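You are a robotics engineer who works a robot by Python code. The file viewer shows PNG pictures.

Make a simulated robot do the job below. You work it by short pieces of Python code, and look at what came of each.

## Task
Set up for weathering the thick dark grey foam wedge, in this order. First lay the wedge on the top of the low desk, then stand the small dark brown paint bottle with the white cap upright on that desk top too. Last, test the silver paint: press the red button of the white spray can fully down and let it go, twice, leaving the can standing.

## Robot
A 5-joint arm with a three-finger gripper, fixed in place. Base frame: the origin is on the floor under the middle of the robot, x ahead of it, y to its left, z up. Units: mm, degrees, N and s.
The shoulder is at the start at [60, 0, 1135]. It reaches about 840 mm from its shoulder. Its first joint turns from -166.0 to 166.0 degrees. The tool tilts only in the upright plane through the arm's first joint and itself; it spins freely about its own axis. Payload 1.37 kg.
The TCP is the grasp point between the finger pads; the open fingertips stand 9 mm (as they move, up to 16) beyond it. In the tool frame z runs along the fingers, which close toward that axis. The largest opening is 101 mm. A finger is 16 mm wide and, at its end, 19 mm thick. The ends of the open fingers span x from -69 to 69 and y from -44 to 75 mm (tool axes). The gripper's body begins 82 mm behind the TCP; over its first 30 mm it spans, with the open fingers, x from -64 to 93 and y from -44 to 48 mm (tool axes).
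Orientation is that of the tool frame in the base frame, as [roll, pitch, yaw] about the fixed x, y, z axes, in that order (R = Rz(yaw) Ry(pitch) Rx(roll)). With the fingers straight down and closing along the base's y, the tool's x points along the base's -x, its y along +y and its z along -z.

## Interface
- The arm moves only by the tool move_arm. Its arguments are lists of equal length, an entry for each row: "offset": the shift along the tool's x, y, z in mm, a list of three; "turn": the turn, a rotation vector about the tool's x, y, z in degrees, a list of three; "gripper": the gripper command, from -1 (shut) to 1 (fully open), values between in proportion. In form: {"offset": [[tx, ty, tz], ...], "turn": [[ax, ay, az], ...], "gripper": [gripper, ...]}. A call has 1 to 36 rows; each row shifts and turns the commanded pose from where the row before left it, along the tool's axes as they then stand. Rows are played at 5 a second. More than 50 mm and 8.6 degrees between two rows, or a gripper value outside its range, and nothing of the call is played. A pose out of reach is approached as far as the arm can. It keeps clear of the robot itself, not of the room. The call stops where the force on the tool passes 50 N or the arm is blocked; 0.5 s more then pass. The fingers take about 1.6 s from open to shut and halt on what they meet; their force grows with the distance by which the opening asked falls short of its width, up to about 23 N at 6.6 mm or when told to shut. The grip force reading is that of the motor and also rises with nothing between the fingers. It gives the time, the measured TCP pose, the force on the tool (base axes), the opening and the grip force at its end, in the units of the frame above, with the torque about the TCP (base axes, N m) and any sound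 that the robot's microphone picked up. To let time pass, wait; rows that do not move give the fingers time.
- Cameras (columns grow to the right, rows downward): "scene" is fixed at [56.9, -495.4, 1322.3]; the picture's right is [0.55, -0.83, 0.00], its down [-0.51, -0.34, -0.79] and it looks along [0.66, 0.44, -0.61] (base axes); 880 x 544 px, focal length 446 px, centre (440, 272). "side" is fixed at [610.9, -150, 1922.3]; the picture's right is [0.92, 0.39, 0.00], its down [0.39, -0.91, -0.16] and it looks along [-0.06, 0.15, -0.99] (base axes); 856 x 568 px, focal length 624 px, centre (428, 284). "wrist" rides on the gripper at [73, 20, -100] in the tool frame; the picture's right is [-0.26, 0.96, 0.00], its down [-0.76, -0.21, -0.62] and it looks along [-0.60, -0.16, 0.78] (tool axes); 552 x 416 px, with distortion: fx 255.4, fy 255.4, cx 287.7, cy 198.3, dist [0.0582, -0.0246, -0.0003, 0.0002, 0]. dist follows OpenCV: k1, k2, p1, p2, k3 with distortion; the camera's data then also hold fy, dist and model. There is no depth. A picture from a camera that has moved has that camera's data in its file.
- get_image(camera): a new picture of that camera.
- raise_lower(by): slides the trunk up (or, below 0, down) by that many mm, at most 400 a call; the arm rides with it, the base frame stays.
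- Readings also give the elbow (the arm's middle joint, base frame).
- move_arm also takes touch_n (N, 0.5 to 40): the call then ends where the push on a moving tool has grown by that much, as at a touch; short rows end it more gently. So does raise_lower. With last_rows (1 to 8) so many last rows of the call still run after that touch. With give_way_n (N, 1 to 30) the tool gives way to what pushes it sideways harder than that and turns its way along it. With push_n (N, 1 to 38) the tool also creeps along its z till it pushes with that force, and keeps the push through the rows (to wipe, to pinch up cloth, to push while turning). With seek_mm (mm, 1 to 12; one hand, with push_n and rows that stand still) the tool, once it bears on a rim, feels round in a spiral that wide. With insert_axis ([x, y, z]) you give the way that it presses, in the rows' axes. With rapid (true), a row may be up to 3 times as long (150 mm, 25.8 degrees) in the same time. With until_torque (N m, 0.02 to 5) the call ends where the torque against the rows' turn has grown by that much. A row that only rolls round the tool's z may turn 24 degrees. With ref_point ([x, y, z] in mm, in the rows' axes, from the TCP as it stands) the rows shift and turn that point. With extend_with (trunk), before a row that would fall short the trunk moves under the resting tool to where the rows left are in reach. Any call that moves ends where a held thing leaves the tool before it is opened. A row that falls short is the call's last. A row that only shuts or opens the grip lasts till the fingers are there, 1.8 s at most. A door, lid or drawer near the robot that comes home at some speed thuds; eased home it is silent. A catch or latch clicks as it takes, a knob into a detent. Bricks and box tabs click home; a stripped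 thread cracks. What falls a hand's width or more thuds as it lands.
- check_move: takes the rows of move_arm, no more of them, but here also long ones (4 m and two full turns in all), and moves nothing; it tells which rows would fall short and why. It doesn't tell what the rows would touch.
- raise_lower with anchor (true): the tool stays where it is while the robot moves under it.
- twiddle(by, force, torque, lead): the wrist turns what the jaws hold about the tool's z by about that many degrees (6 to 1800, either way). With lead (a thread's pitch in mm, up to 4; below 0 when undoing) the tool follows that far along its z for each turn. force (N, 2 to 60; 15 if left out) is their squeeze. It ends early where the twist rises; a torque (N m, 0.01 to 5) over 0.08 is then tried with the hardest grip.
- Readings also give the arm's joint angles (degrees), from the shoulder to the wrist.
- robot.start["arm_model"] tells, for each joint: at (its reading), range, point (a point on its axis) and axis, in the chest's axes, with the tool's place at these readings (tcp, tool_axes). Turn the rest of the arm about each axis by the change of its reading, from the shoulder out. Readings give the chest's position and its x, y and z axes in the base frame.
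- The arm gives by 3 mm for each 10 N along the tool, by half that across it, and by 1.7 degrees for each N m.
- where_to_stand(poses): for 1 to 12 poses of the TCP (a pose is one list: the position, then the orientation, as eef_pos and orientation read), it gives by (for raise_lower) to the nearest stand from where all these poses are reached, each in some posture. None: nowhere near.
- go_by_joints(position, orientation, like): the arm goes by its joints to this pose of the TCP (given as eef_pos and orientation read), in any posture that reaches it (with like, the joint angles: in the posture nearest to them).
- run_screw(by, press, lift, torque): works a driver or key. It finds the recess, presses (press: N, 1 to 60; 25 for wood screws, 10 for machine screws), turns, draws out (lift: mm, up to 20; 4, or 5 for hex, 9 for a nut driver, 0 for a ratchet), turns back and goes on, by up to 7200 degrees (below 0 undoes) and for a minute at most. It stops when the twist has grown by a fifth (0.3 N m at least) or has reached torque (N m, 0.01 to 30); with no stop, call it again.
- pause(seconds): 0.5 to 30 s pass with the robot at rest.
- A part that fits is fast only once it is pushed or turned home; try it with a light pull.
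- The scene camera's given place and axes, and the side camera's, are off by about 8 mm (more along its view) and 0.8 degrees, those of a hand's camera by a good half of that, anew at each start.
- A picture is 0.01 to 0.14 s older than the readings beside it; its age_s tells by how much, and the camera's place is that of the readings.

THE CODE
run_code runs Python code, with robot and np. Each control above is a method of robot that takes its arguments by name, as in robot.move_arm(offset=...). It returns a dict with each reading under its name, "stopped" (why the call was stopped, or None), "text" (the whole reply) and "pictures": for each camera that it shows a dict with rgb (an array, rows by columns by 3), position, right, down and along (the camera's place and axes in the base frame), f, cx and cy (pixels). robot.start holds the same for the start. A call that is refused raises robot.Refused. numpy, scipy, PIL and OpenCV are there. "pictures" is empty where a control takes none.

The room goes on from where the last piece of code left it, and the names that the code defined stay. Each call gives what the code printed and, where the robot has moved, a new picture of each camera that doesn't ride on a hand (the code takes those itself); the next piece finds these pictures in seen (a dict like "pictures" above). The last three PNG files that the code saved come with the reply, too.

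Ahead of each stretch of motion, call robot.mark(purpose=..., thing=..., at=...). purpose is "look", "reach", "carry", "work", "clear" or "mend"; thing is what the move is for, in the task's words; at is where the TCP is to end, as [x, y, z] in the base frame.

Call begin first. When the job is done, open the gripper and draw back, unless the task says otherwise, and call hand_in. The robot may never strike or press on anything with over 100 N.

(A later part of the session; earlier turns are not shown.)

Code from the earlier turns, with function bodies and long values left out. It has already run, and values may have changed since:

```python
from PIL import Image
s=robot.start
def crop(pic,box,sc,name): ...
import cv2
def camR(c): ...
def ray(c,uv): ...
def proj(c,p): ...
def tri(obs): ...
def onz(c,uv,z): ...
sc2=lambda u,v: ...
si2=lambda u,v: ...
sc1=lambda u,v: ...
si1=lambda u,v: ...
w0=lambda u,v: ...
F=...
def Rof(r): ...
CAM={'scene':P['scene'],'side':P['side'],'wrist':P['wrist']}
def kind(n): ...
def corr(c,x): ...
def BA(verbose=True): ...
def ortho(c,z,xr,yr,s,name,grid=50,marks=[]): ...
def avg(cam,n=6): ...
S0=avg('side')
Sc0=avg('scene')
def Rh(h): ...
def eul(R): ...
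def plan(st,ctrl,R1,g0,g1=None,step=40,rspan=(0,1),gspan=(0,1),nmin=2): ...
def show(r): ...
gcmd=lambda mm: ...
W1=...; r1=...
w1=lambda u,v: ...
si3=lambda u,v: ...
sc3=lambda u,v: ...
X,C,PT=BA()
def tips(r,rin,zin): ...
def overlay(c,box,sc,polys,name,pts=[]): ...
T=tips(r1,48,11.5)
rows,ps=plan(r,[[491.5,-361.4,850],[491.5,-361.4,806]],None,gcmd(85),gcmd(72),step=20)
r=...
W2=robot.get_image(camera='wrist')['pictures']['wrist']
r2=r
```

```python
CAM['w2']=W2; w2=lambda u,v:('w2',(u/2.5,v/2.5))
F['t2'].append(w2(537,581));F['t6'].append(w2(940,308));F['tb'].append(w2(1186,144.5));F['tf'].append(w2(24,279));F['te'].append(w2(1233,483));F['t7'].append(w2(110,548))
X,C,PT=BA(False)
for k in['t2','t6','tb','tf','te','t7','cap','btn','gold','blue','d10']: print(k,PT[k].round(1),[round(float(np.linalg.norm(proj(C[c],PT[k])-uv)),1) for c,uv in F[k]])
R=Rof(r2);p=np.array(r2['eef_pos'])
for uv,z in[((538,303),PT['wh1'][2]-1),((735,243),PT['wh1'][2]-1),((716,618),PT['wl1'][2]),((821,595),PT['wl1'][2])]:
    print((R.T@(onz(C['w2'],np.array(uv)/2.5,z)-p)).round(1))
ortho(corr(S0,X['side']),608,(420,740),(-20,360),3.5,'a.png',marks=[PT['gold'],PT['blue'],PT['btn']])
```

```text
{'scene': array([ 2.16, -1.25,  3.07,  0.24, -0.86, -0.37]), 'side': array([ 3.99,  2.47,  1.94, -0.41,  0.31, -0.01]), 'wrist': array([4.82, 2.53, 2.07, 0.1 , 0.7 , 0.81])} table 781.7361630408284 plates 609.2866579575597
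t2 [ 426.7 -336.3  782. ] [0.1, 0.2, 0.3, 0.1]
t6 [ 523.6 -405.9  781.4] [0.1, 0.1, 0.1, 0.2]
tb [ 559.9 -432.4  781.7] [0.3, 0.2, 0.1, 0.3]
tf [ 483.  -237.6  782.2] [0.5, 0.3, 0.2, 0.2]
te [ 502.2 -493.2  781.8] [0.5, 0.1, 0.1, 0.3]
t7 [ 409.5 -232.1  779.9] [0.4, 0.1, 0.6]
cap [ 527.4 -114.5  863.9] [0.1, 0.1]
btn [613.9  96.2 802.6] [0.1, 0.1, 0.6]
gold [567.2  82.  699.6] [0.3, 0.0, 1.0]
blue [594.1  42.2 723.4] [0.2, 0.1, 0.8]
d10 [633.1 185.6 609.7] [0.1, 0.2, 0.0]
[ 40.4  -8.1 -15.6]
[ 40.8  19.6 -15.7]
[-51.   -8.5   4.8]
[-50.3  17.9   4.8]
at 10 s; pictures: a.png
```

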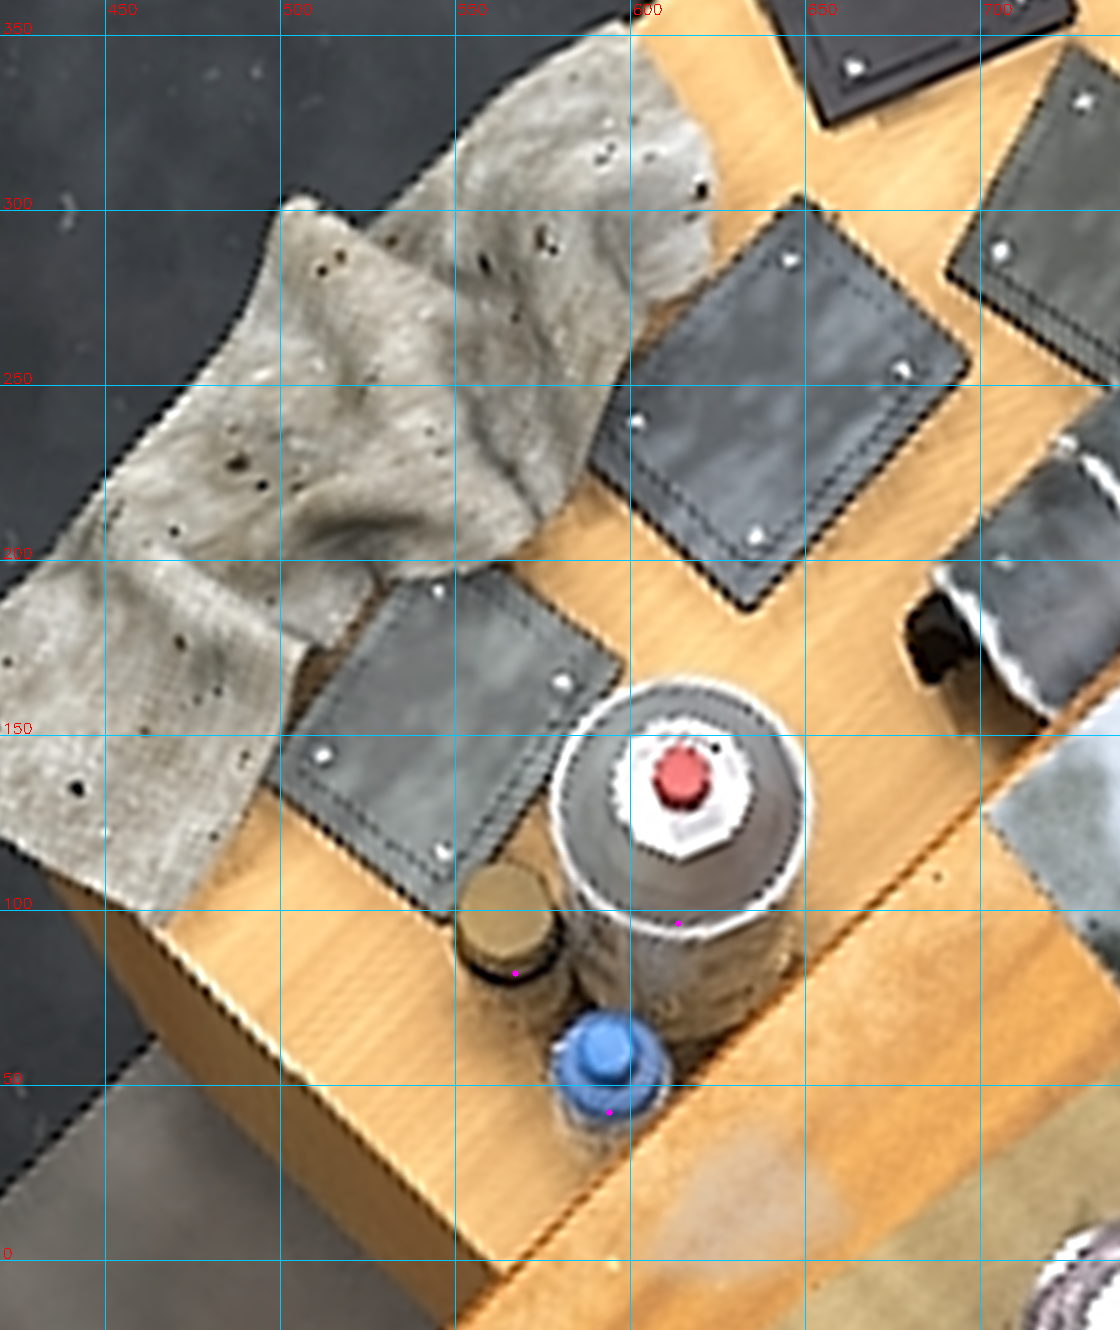

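```python
robot.mark(purpose='carry',thing='thick dark grey foam wedge',at=[512,75,627])
rows,ps=plan(r,[[490,-363,885],[425,-130,905],[470,75,860],[510,75,790],[510,75,725]],Rh(135),gcmd(26),rspan=(.08,.8),step=42)
ck=robot.check_move(**rows)['text']; print(ck,len(ps)); print(ps.round())
if 'every row' in ck:
    r=robot.move_arm(**rows); show(r)
    W3=robot.get_image(camera='wrist')['pictures']['wrist']; r3=r
    crop(W3,(0,0,552,416),2.5,'a.png')
    ortho(corr(W3,X['wrist']),606,(420,740),(-20,360),3.5,'b.png',marks=[PT['gold'],PT['blue'],PT['btn']])
```

```text
every row is in reach 20
[[ 490. -362.  811.]
 [ 489. -358.  833.]
 [ 483. -339.  863.]
 [ 475. -309.  881.]
 [ 465. -275.  891.]
 [ 456. -240.  896.]
 [ 447. -204.  898.]
 [ 442. -168.  898.]
 [ 439. -131.  897.]
 [ 439.  -95.  894.]
 [ 442.  -59.  889.]
 [ 448.  -23.  882.]
 [ 457.   11.  872.]
 [ 467.   44.  860.]
 [ 481.   70.  839.]
 [ 498.   75.  808.]
 [ 507.   75.  772.]
 [ 509.   75.  746.]
 [ 510.   75.  730.]
 [ 510.   75.  725.]]
{'stopped': None, 'time_s': 14.6, 'eef_pos': [509.4, 73.8, 721.4], 'orientation': [-179.7, -0.6, 134.8], 'wrist_force': [-0.7, -0.8, -0.4], 'moment': [0.0, 0.03, -0.02], 'finger_gap': 33.8, 'finger_force': 25.7, 'joint angles': [-9.8, 58.4, 0.0, 91.8, 0.0, 31.0, 55.0], 'elbow': [362.3, 51.3, 1161.8], "joints allow a turn about the tool's z of": [110.0, -220.0], 'trunk travel left (down, up)': [-414.0, 176.0], 'chest position': [-7.2, -7.6, 1016.6]}
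at 15 s; pictures: scene, side, a.png, b.png
```

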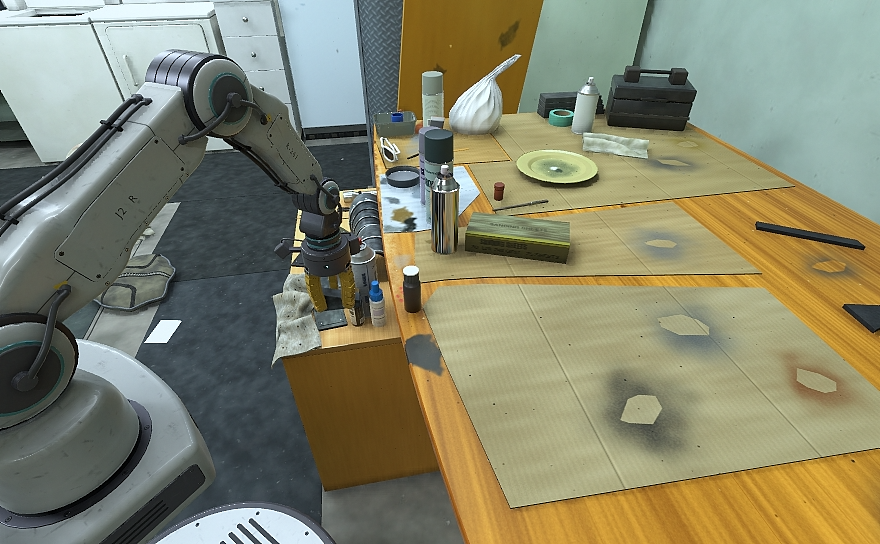

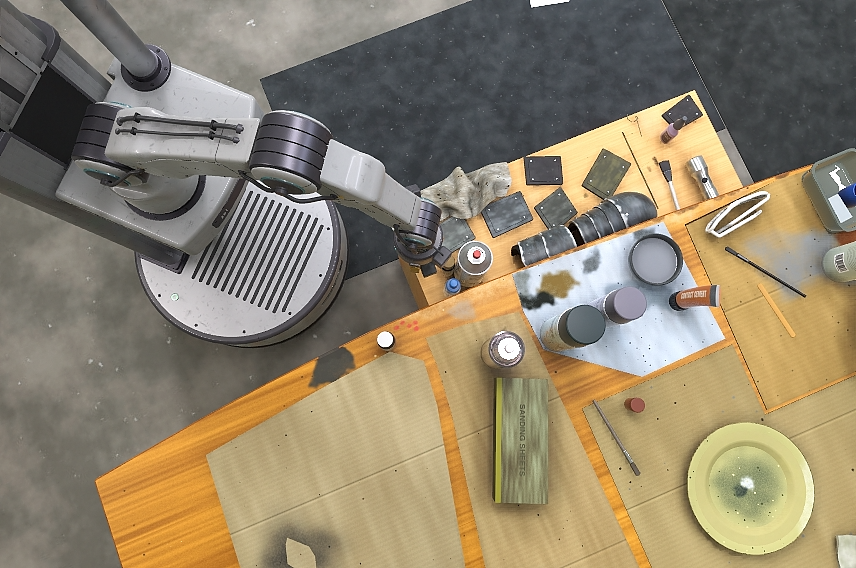

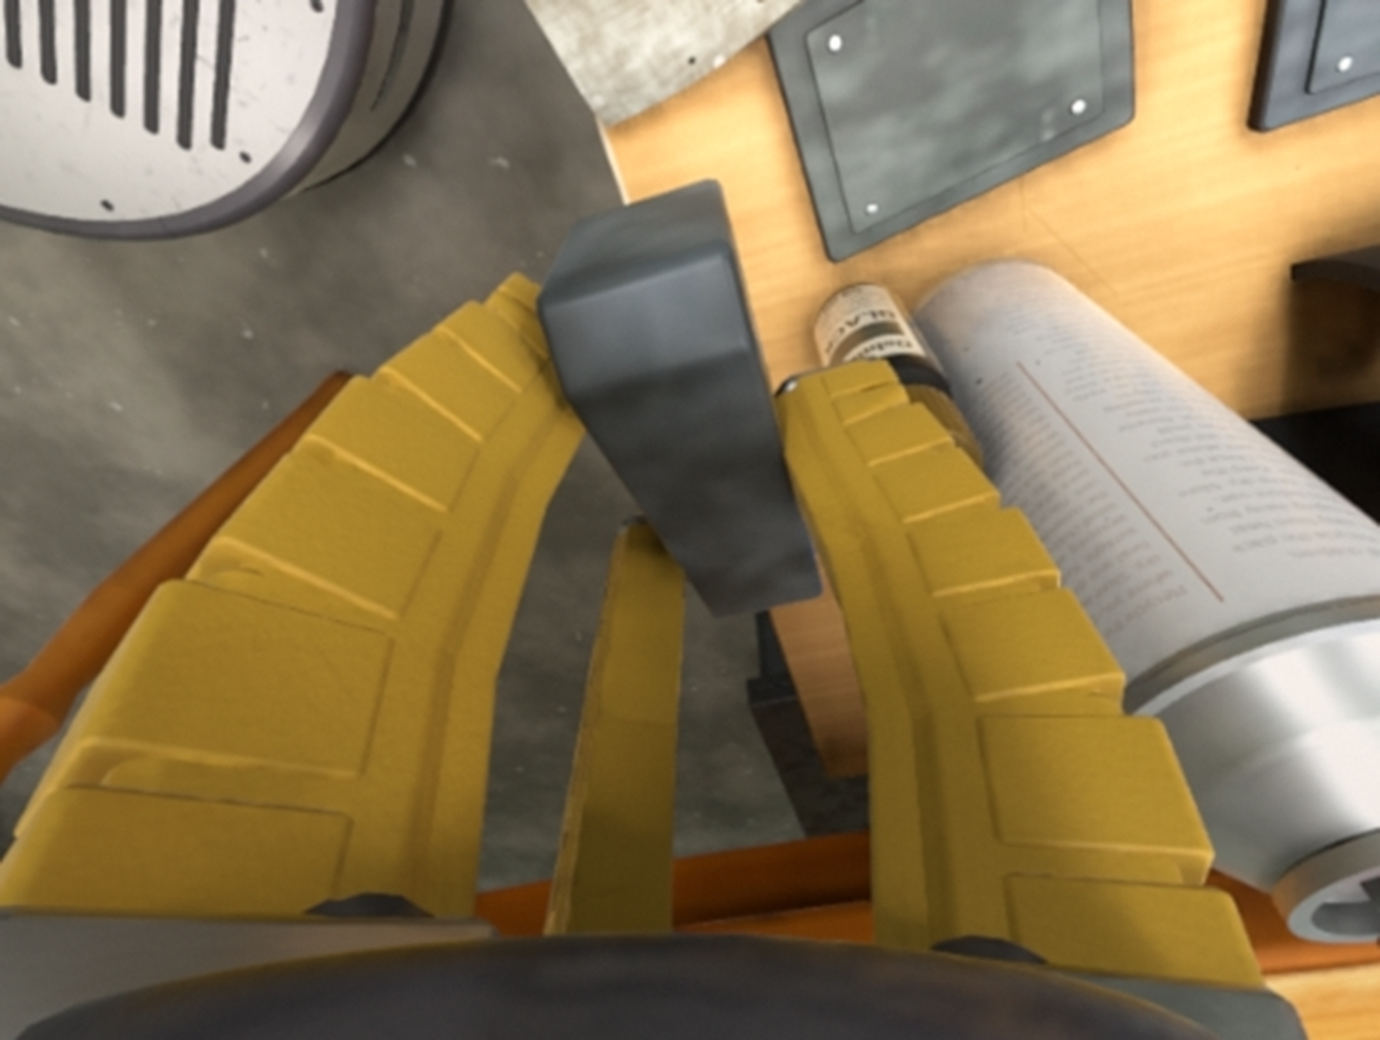

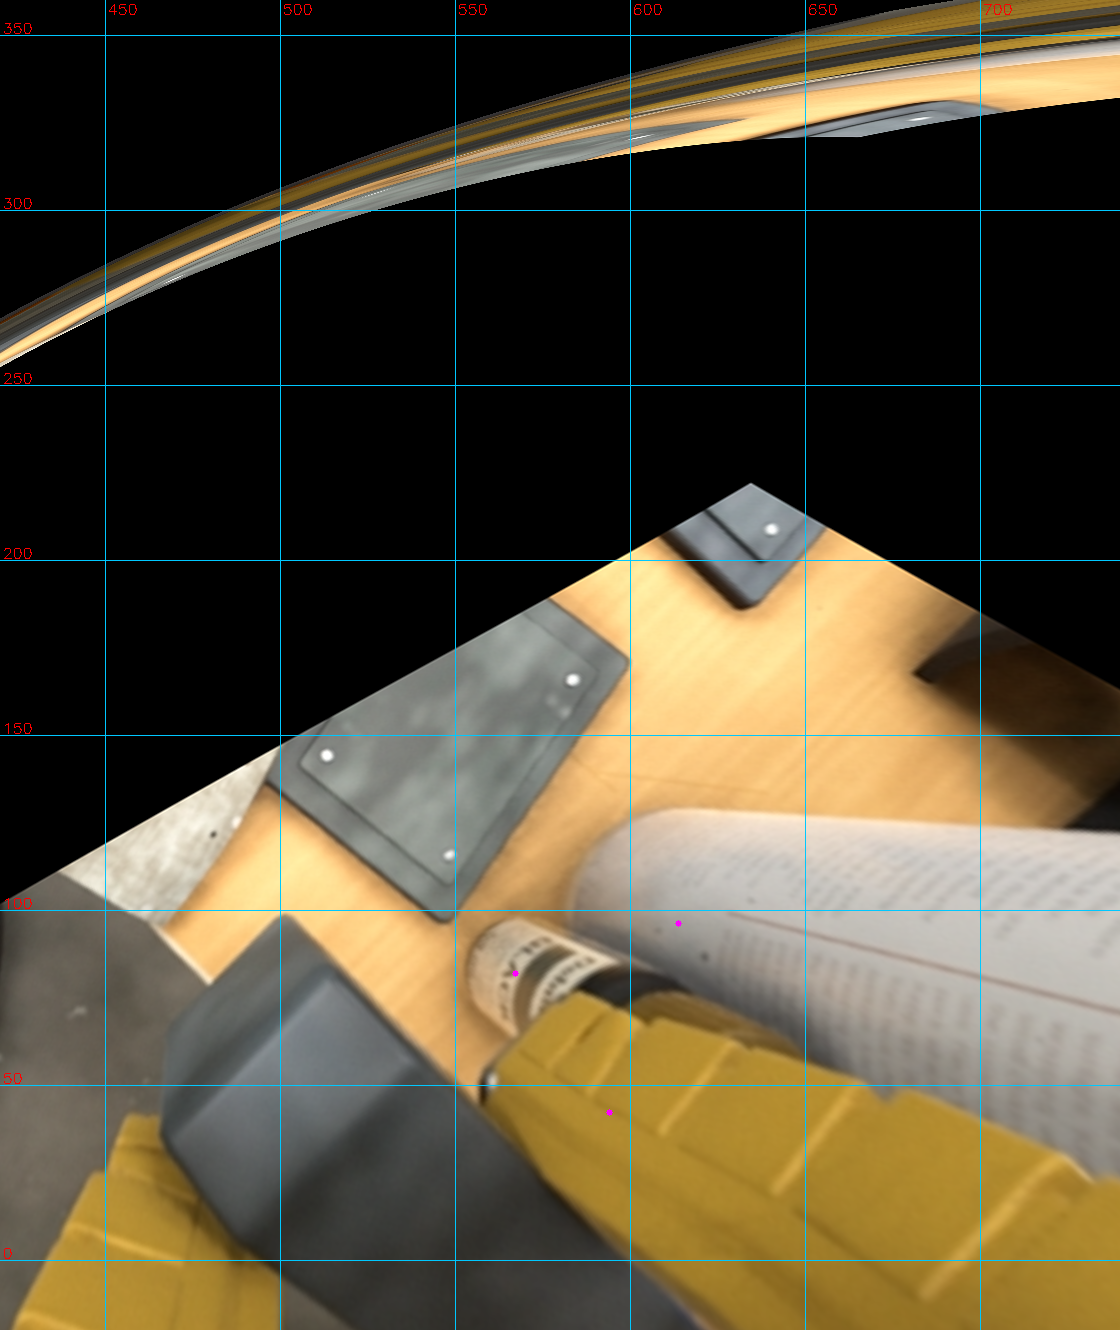

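```python
CAM['w3']=W3; w3=lambda u,v:('w3',(u/2.5,v/2.5))
so=lambda u,v:('side',tuple(proj(C['side'],[420+u/3.5,360-v/3.5,608])))
F['r1']=[so(323,755),w3(835,43)];F['r2']=[so(444,853),w3(871.5,208)];F['r3']=[so(562,682),w3(1078,106)];F['r4']=[so(756,536),w3(1345,64)]
X,C,PT=BA(False)
for k in['r1','r2','r3','r4','cap','btn','gold','blue','d10']: print(k,PT[k].round(1),[round(float(np.linalg.norm(proj(C[c],PT[k])-uv)),1) for c,uv in F[k]])
assert np.linalg.norm(PT['gold']-[567.2,82,699.6])<3.5
robot.mark(purpose='carry',thing='thick dark grey foam wedge',at=[512,75,627])
rows,ps=plan(r,[[512,75,690],[512,75,640]],None,gcmd(26),step=22)
r=robot.move_arm(**rows); show(r)
if r['stopped'] is None and np.linalg.norm(r['wrist_force'])<3:
    d=Rof(r).T@(np.array([512,75,619])-r['eef_pos'])
    r=robot.move_arm(offset=[(d/8).tolist()]*8,turn=[[0,0,0]]*8,gripper=[gcmd(26)]*8,touch_n=2.5); show(r)
W4=robot.get_image(camera='wrist')['pictures']['wrist']; r4=r
crop(W4,(0,0,552,416),2.5,'a.png')
```

```text
{'scene': array([ 1.78, -0.96,  2.97,  0.25, -0.85, -0.34]), 'side': array([ 3.85,  2.75,  1.96, -0.39,  0.31,  0.03]), 'wrist': array([4.52, 2.93, 2.38, 0.12, 0.71, 0.85])} table 781.7795833320216 plates 609.6753707973485
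r1 [512.4 143.6 611.8] [0.0, 0.0]
r2 [546.7 115.8 610.5] [0.0, 0.0]
r3 [580.5 164.5 611.8] [0.1, 0.1]
r4 [635.7 206.1 612.3] [0.1, 0.1]
cap [ 527.1 -114.5  863.9] [0.1, 0.1]
btn [613.7  96.2 802.8] [0.1, 0.1, 0.6]
gold [567.   82.  699.8] [0.3, 0.1, 1.0]
blue [593.9  42.2 723.6] [0.2, 0.1, 0.9]
d10 [632.9 185.6 610.1] [0.1, 0.2, 0.0]
{'stopped': None, 'time_s': 16.3, 'eef_pos': [510.0, 74.0, 641.1], 'orientation': [-179.7, -0.6, 134.8], 'wrist_force': [-0.5, 0.7, 1.0], 'moment': [0.03, 0.0, -0.01], 'finger_gap': 33.8, 'finger_force': 25.4, 'joint angles': [-9.8, 70.1, 0.0, 86.2, 0.0, 24.9, 55.0], 'elbow': [384.0, 56.0, 1098.9], "joints allow a turn about the tool's z of": [110.0, -220.0], 'trunk travel left (down, up)': [-414.0, 176.0], 'chest position': [-7.2, -7.6, 1016.6]}
{'stopped': "stopped in row 8: the force on the tool changed by as much as was asked; the commanded pose now lies on the row's line, as far along as the tool got", 'time_s': 18.3, 'eef_pos': [514.3, 74.2, 625.2], 'orientation': [-179.8, -0.7, 134.7], 'wrist_force': [0.7, 0.3, 1.0], 'moment': [0.02, -0.05, 0.02], 'finger_gap': 33.6, 'finger_force': 25.5, 'joint angles': [-9.9, 72.8, 0.0, 83.7, 0.0, 24.7, 55.1], 'elbow': [388.5, 56.4, 1081.1], "joints allow a turn about the tool's z of": [110.0, -220.0], 'trunk travel left (down, up)': [-414.0, 176.0], 'chest position': [-7.2, -7.7, 1016.6], 'stopped in row 8': "the force on the tool changed by as much as was asked; the commanded pose now lies on the row's line, as far along as the tool got"}
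at 18 s; pictures: scene, side, a.png
```

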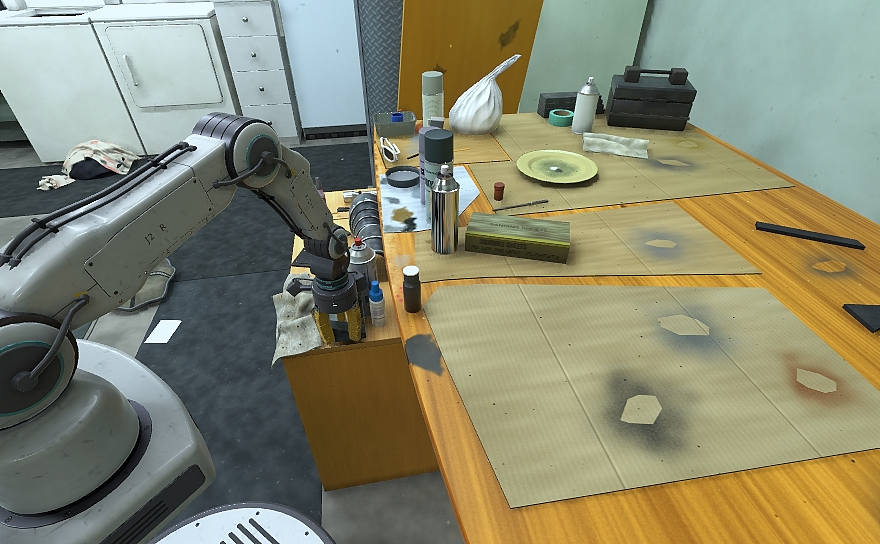

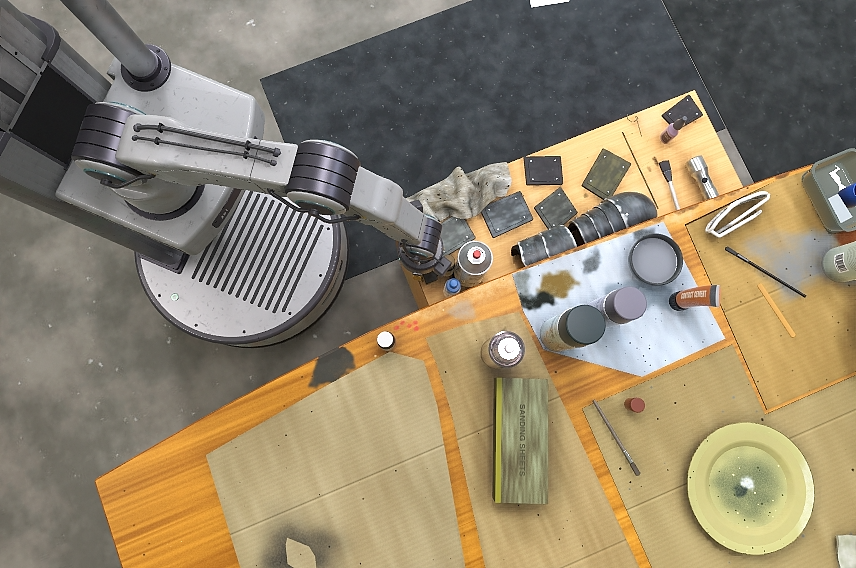

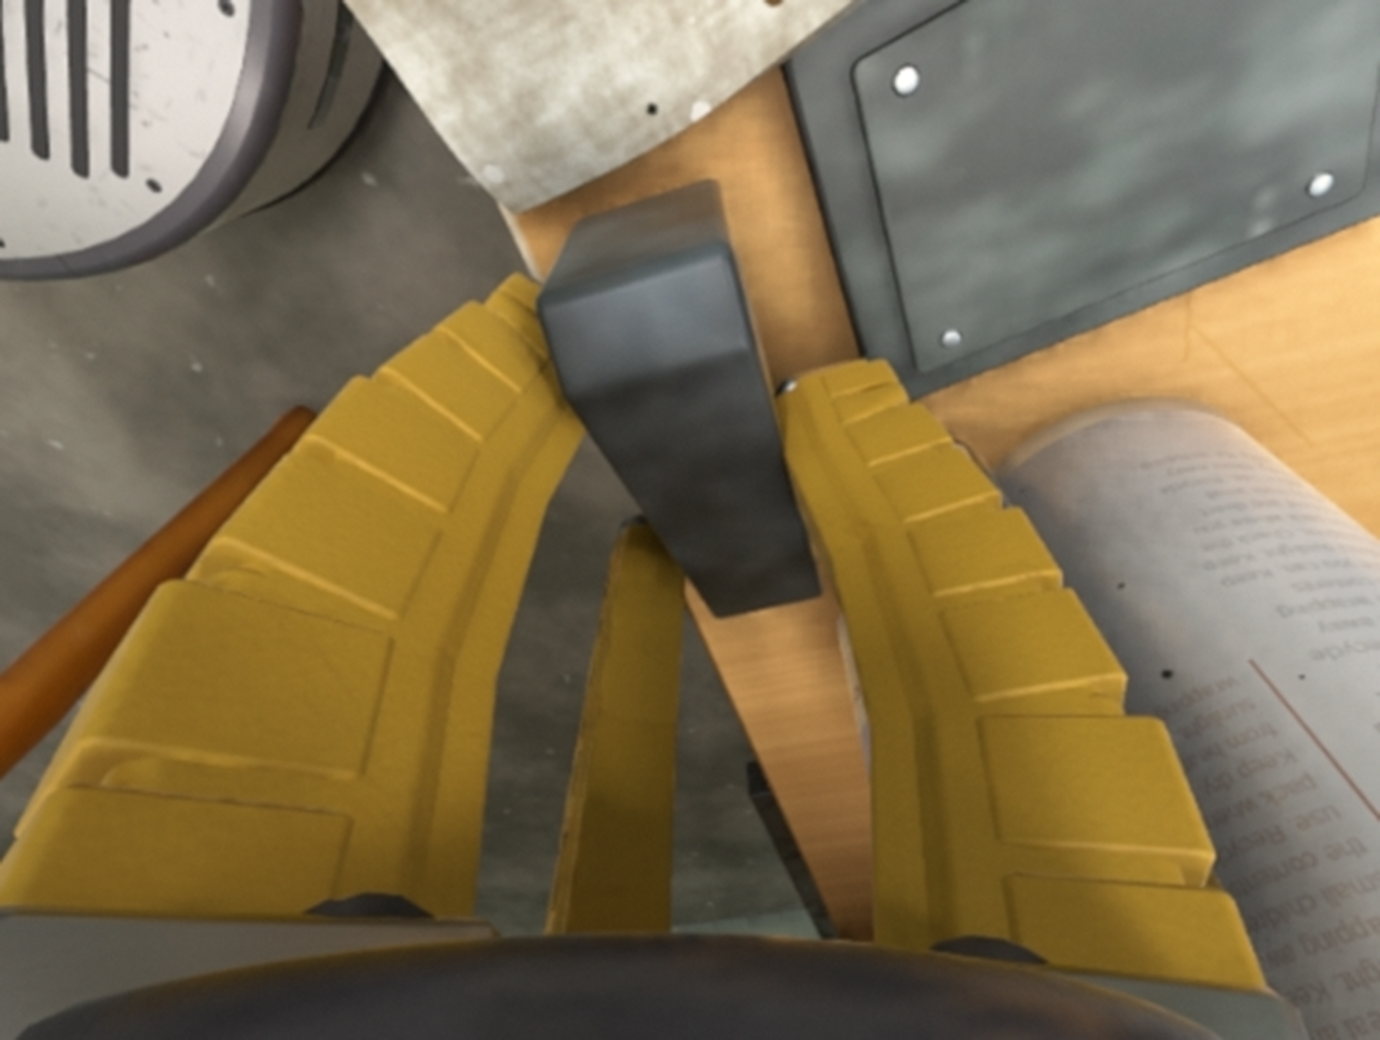

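```python
LOG=[]
def go(rows,**kw):
    global r
    r0=r; r=robot.move_arm(**rows,**kw); LOG.append((r0,rows,r)); print({k:r.get(k) for k in('stopped','time_s','eef_pos','orientation','wrist_force','mean force','finger_gap','finger_force')},{k:v for k,v in r.items() if 'sound' in k or 'hear' in k}); return r
robot.mark(purpose='clear',thing='thick dark grey foam wedge',at=[514,74,625])
go(dict(offset=[[0,0,0]],turn=[[0,0,0]],gripper=[gcmd(56)]))
robot.mark(purpose='reach',thing='small dark brown paint bottle with the white cap',at=[527,-114.5,836])
rows,ps=plan(r,[[513,75,740],[512,75,850],[517,30,935],[527,-114.5,935],[527,-114.5,895]],Rh(150),gcmd(56),gcmd(75),rspan=(.45,.9),gspan=(.45,.85),step=42)
ck=robot.check_move(**rows)['text']; print(ck,len(ps)); print(ps.round())
if 'every row' in ck and r['finger_gap']>50:
    go(rows)
    W5=robot.get_image(camera='wrist')['pictures']['wrist']; r5=r
    overlay(corr(W5,X['wrist']),(0,0,552,416),2.5,[],'a.png',[PT['cap'],PT['t8']])
```

```text
{'stopped': None, 'time_s': 19.4, 'eef_pos': [512.9, 74.3, 624.9], 'orientation': [-179.4, -0.9, 134.8], 'wrist_force': [0.0, -0.1, 0.0], 'mean force': [0.36, -0.1, 0.37], 'finger_gap': 55.2, 'finger_force': 2.9} {}
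every row is in reach 15
[[ 513.   74.  633.]
 [ 513.   74.  656.]
 [ 513.   75.  695.]
 [ 513.   75.  735.]
 [ 513.   75.  774.]
 [ 512.   74.  813.]
 [ 513.   68.  852.]
 [ 514.   55.  888.]
 [ 517.   30.  918.]
 [ 519.   -7.  932.]
 [ 522.  -45.  935.]
 [ 525.  -84.  930.]
 [ 527. -108.  916.]
 [ 527. -114.  901.]
 [ 527. -114.  895.]]
{'stopped': None, 'time_s': 23.3, 'eef_pos': [526.4, -110.7, 897.3], 'orientation': [179.4, 0.1, 150.3], 'wrist_force': [0.3, 0.8, -1.1], 'mean force': None, 'finger_gap': 72.0, 'finger_force': 1.8} {}
at 23 s; pictures: scene, side, a.png
```

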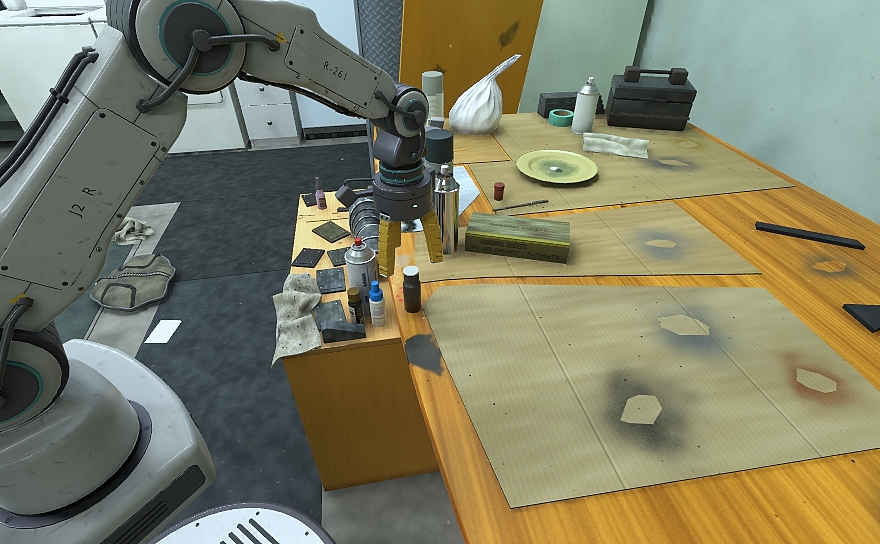

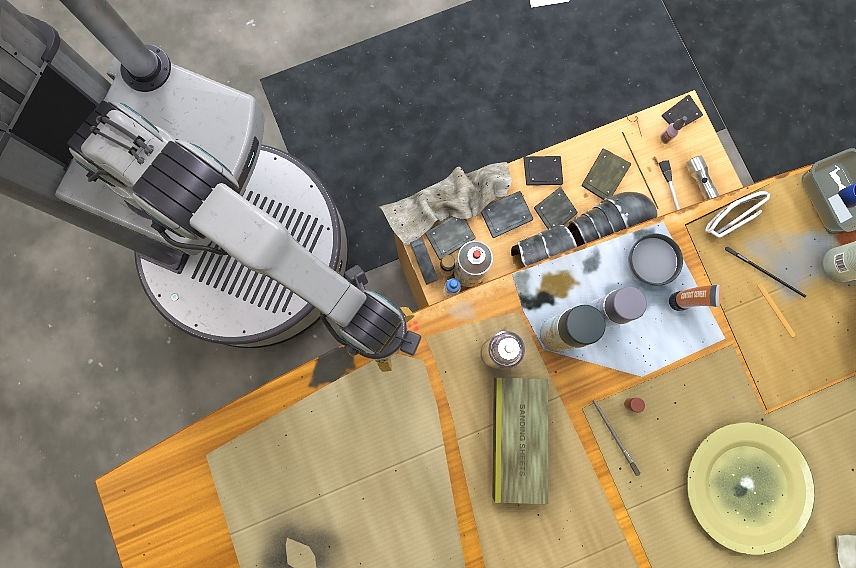

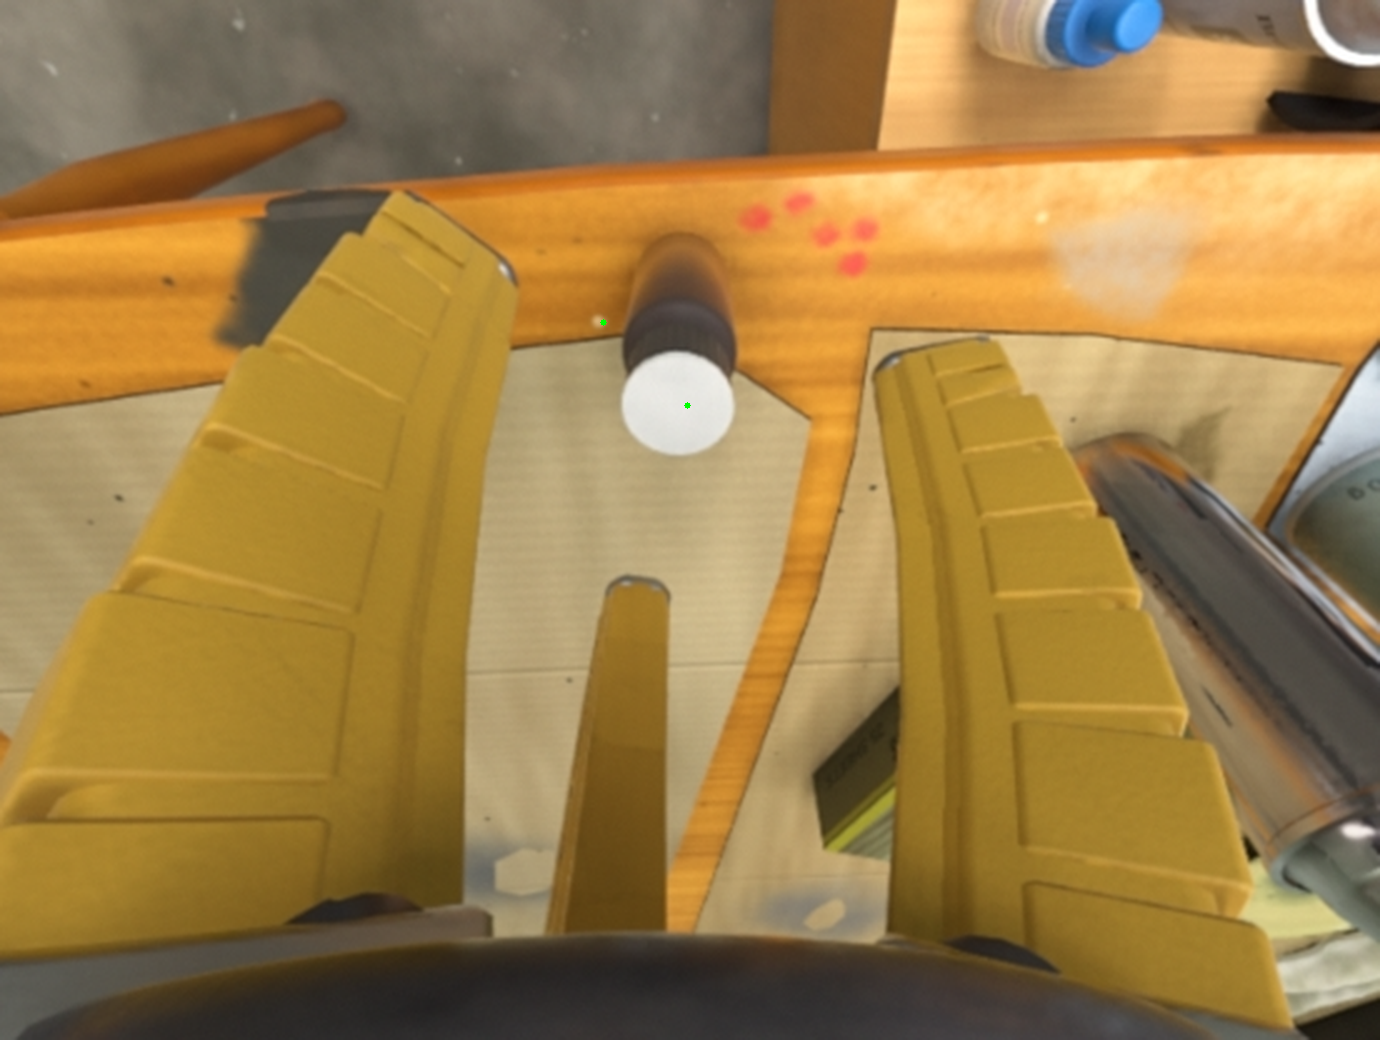

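```python
CAM['w5']=W5; w5=lambda u,v:('w5',(u/2.5,v/2.5)); CAM['w4']=W4; w4=lambda u,v:('w4',(u/2.5,v/2.5))
F['cap'].append(w5(678,404));F['t8'].append(w5(598,321));F['t7'].append(w5(168,282));F['t1'].append(w5(119,497));F['t5'].append(w5(569,680));F['t4'].append(w5(488,819));F['blue'].append(w5(1137,23))
F['r1'].append(w4(906,80));F['r2'].append(w4(951,338));F['r3'].append(w4(1321,184))
X,C,PT=BA(False)
for k in['r1','r2','r3','r4','cap','btn','gold','blue','d10','t8','t7','t1','t5','t4']: print(k,PT[k].round(1),[round(float(np.linalg.norm(proj(C[c],PT[k])-uv)),1) for c,uv in F[k]])
def circ(c,rad,z): return [np.array([c[0]+rad*np.cos(a),c[1]+rad*np.sin(a),z]) for a in np.linspace(0,2*np.pi,40)]
b=PT['cap']
overlay(C['w5'],(220,80,330,200),8,[circ(b,13.3,b[2]),circ(b,15,782),circ(b,15,840)],'a.png')
overlay(corr(Sc0,X['scene']),(390,255,435,320),14,[circ(b,13.3,b[2]),circ(b,15,782),circ(b,15,840)],'b.png')
ortho(corr(seen['side'],X['side']),608,(420,740),(-20,360),3.5,'c.png')
```

```text
{'scene': array([ 0.9 ,  1.12, -1.19,  0.27, -0.69, -0.35]), 'side': array([ 1.68,  2.37, -4.49, -0.43,  0.49,  0.14]), 'wrist': array([6.06, 1.99, 4.08, 0.16, 0.86, 1.21])} table 778.9868893618618 plates 604.067329485108
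r1 [514.7 144.8 609.7] [0.1, 0.3, 0.2]
r2 [549.2 116.9 608.5] [0.1, 0.2, 0.2]
r3 [583.3 165.6 609.6] [0.1, 0.3, 0.2]
r4 [638.8 206.9 610.9] [0.1, 0.0]
cap [ 527.5 -114.9  861.2] [0.2, 0.3, 0.4]
btn [615.8  97.5 799.1] [0.2, 0.1, 0.5]
gold [569.   83.3 695.1] [0.3, 0.1, 1.1]
blue [595.9  42.8 718.8] [0.3, 0.2, 1.0, 0.4]
d10 [636.  187.7 604.4] [0.2, 0.2, 0.2]
t8 [ 516.2 -146.6  777.7] [0.5, 0.3, 0.7]
t7 [ 409.  -233.   776.2] [0.3, 0.2, 0.7, 0.4]
t1 [ 431.7 -292.4  806.2] [0.3, 15.0, 6.4]
t5 [ 631.4 -318.7  779. ] [0.3, 0.2, 0.8]
t4 [ 598.6 -384.9  779.3] [0.5, 0.7, 44.8]
at 23 s; pictures: a.png, b.png, c.png
```

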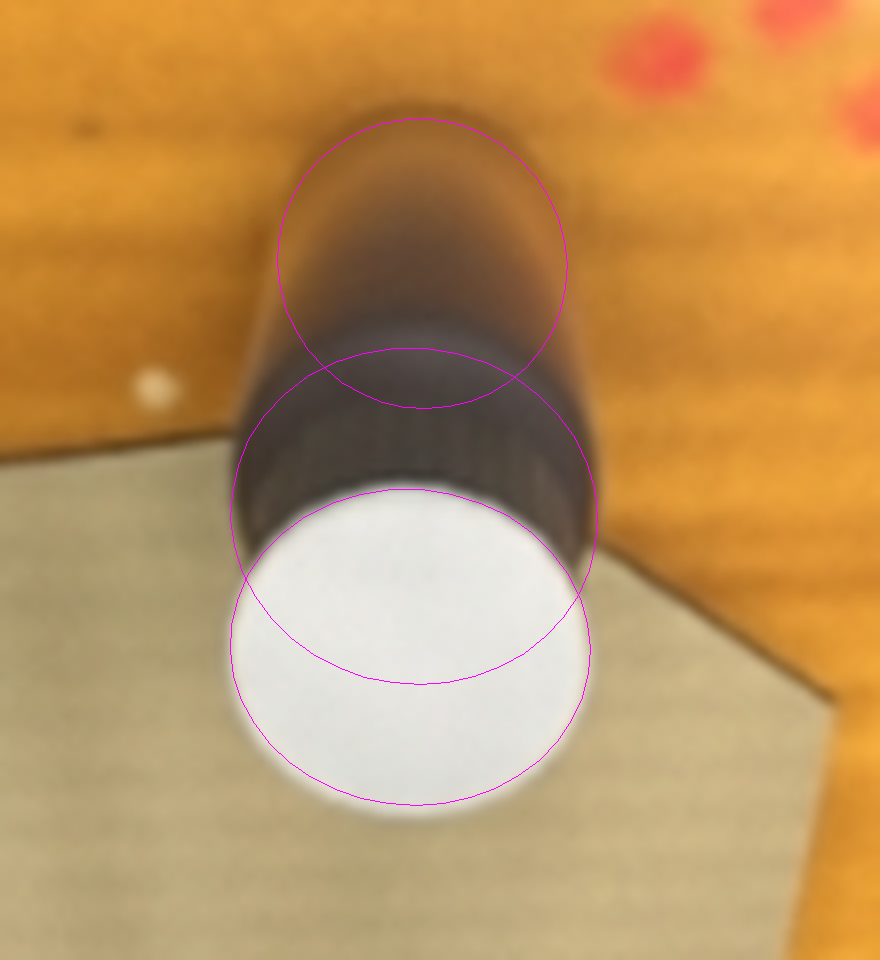

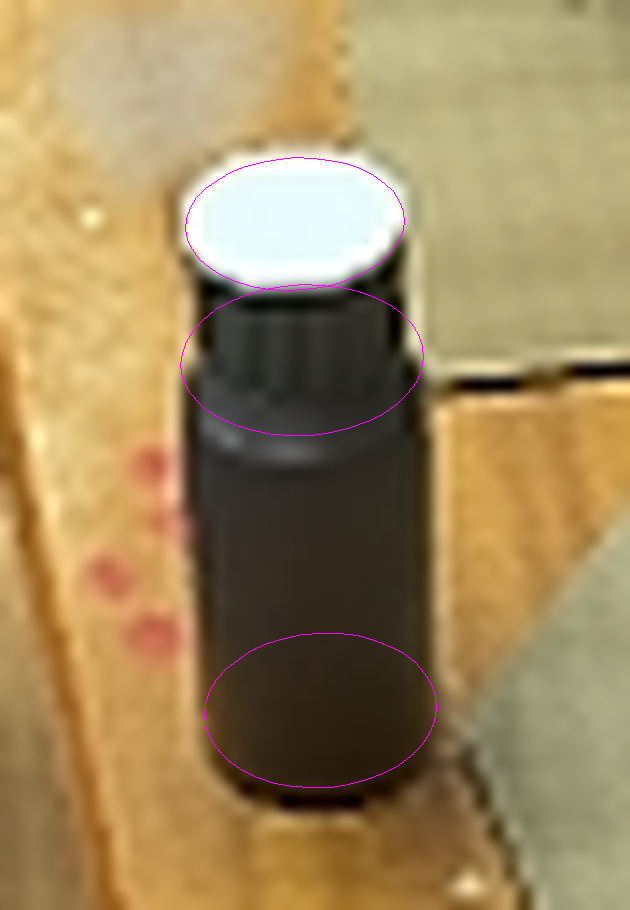

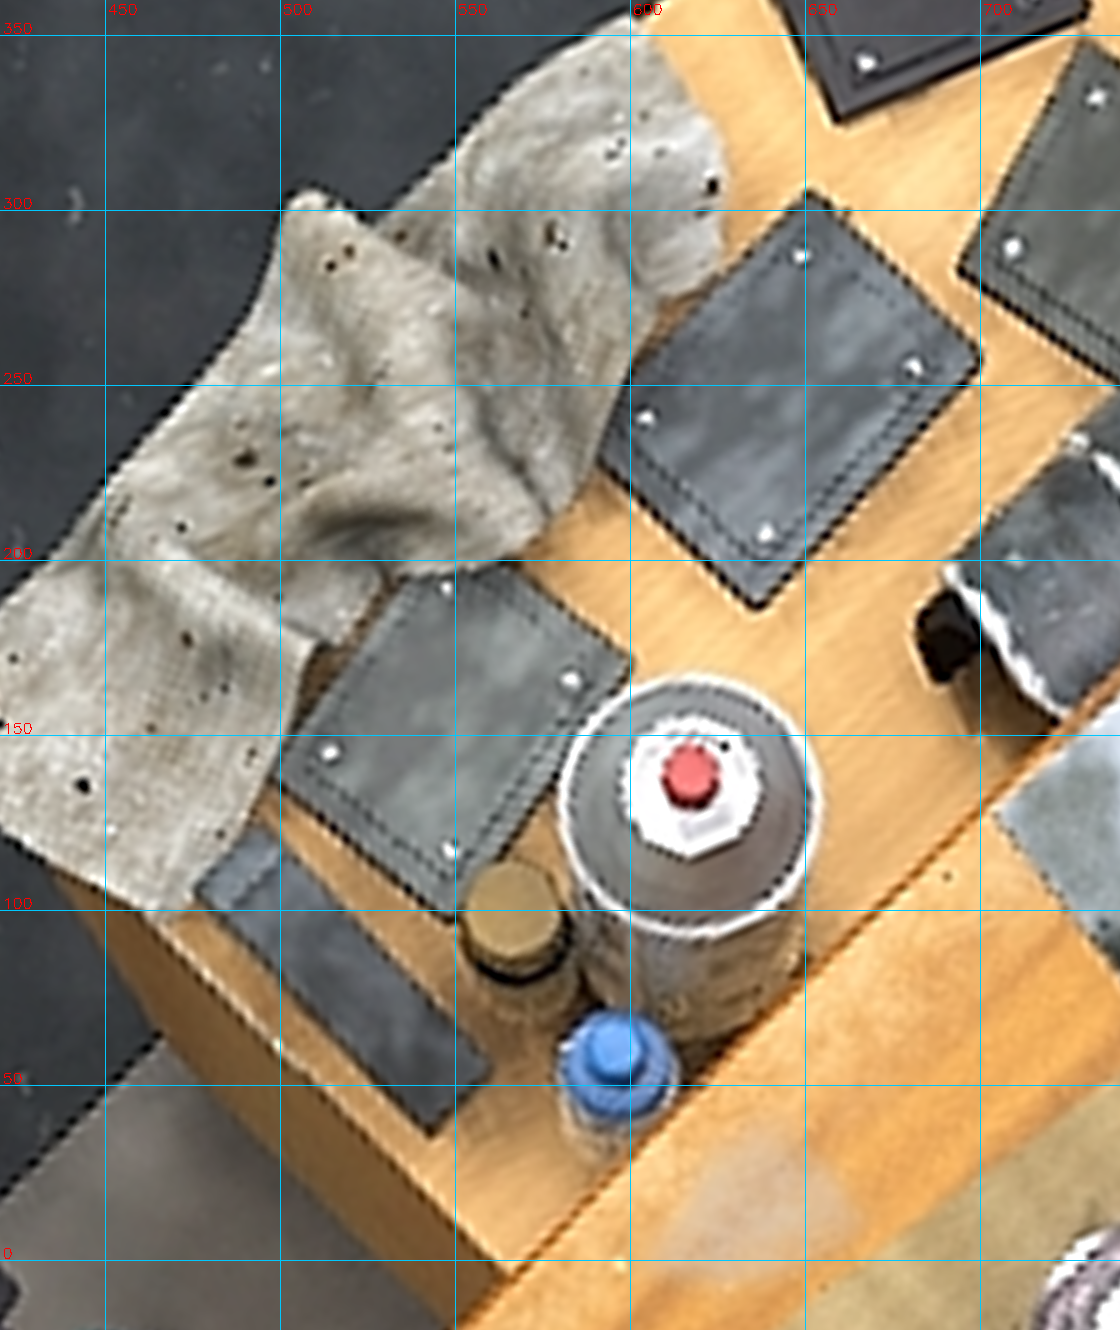

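```python
F['t1'].pop();F['t4'].pop();F['t2'].append(w5(119,497));F['t3'].append(w5(90,522))
X,C,PT=BA(False)
for k in['r1','r2','r3','r4','cap','btn','t8','t7','t2','t3','t5']: print(k,PT[k].round(1),[round(float(np.linalg.norm(proj(C[c],PT[k])-uv)),1) for c,uv in F[k]])
b=PT['cap']; tg=[float(b[0]),float(b[1]),float(b[2]-27)]
assert np.linalg.norm(b-[527.5,-115,862])<3.5
robot.mark(purpose='reach',thing='small dark brown paint bottle with the white cap',at=tg)
rows,ps=plan(r,[[tg[0],tg[1],880],tg],Rh(150),gcmd(75),gcmd(62),step=20)
go(rows)
if r['stopped'] is None and np.linalg.norm(r['wrist_force'])<3 and np.linalg.norm(np.array(r['eef_pos'])-tg)<5:
    go(dict(offset=[[0,0,0]],turn=[[0,0,0]],gripper=[gcmd(18)]))
W6=robot.get_image(camera='wrist')['pictures']['wrist']; r6=r
overlay(corr(W6,X['wrist']),(0,0,552,416),2.5,[circ(b,13.3,b[2]),circ(b,15,PT['t8'][2])],'a.png',[PT['cap'],PT['t8']])
```

```text
{'scene': array([ 0.75,  0.71,  0.03,  0.24, -0.67, -0.25]), 'side': array([ 2.38,  3.2 , -2.43, -0.41,  0.43,  0.22]), 'wrist': array([6.06, 2.73, 3.95, 0.16, 0.73, 1.08])} table 779.3906308696219 plates 605.2357599378942
r1 [514.5 144.1 610.7] [0.1, 0.4, 0.3]
r2 [548.9 116.3 609.2] [0.2, 0.4, 0.4]
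r3 [582.8 164.9 610.2] [0.2, 0.3, 0.3]
r4 [638.4 206.2 611. ] [0.1, 0.1]
cap [ 527.4 -115.4  861.9] [0.1, 0.2, 0.2]
btn [615.7  96.5 799.9] [0.2, 0.1, 0.6]
t8 [ 516.  -147.   778.4] [0.5, 0.3, 0.2]
t7 [ 408.8 -233.2  777.6] [0.5, 0.0, 0.5, 0.3]
t2 [ 425.5 -337.8  779.7] [0.1, 0.2, 0.1, 0.2, 0.2]
t3 [ 421.1 -359.2  779.7] [0.2, 0.2, 0.1, 0.2]
t5 [ 630.7 -318.8  779.6] [0.2, 0.0, 0.3]
{'stopped': None, 'time_s': 25.2, 'eef_pos': [526.9, -116.4, 833.6], 'orientation': [179.4, 0.1, 150.0], 'wrist_force': [1.6, -0.2, 0.7], 'mean force': None, 'finger_gap': 61.4, 'finger_force': 1.8} {}
{'stopped': None, 'time_s': 26.7, 'eef_pos': [527.0, -117.0, 834.7], 'orientation': [179.4, 0.0, 150.0], 'wrist_force': [-0.5, -0.5, 2.6], 'mean force': [0.02, -0.16, 0.75], 'finger_gap': 23.8, 'finger_force': 19.8} {}
at 27 s; pictures: scene, side, a.png
```

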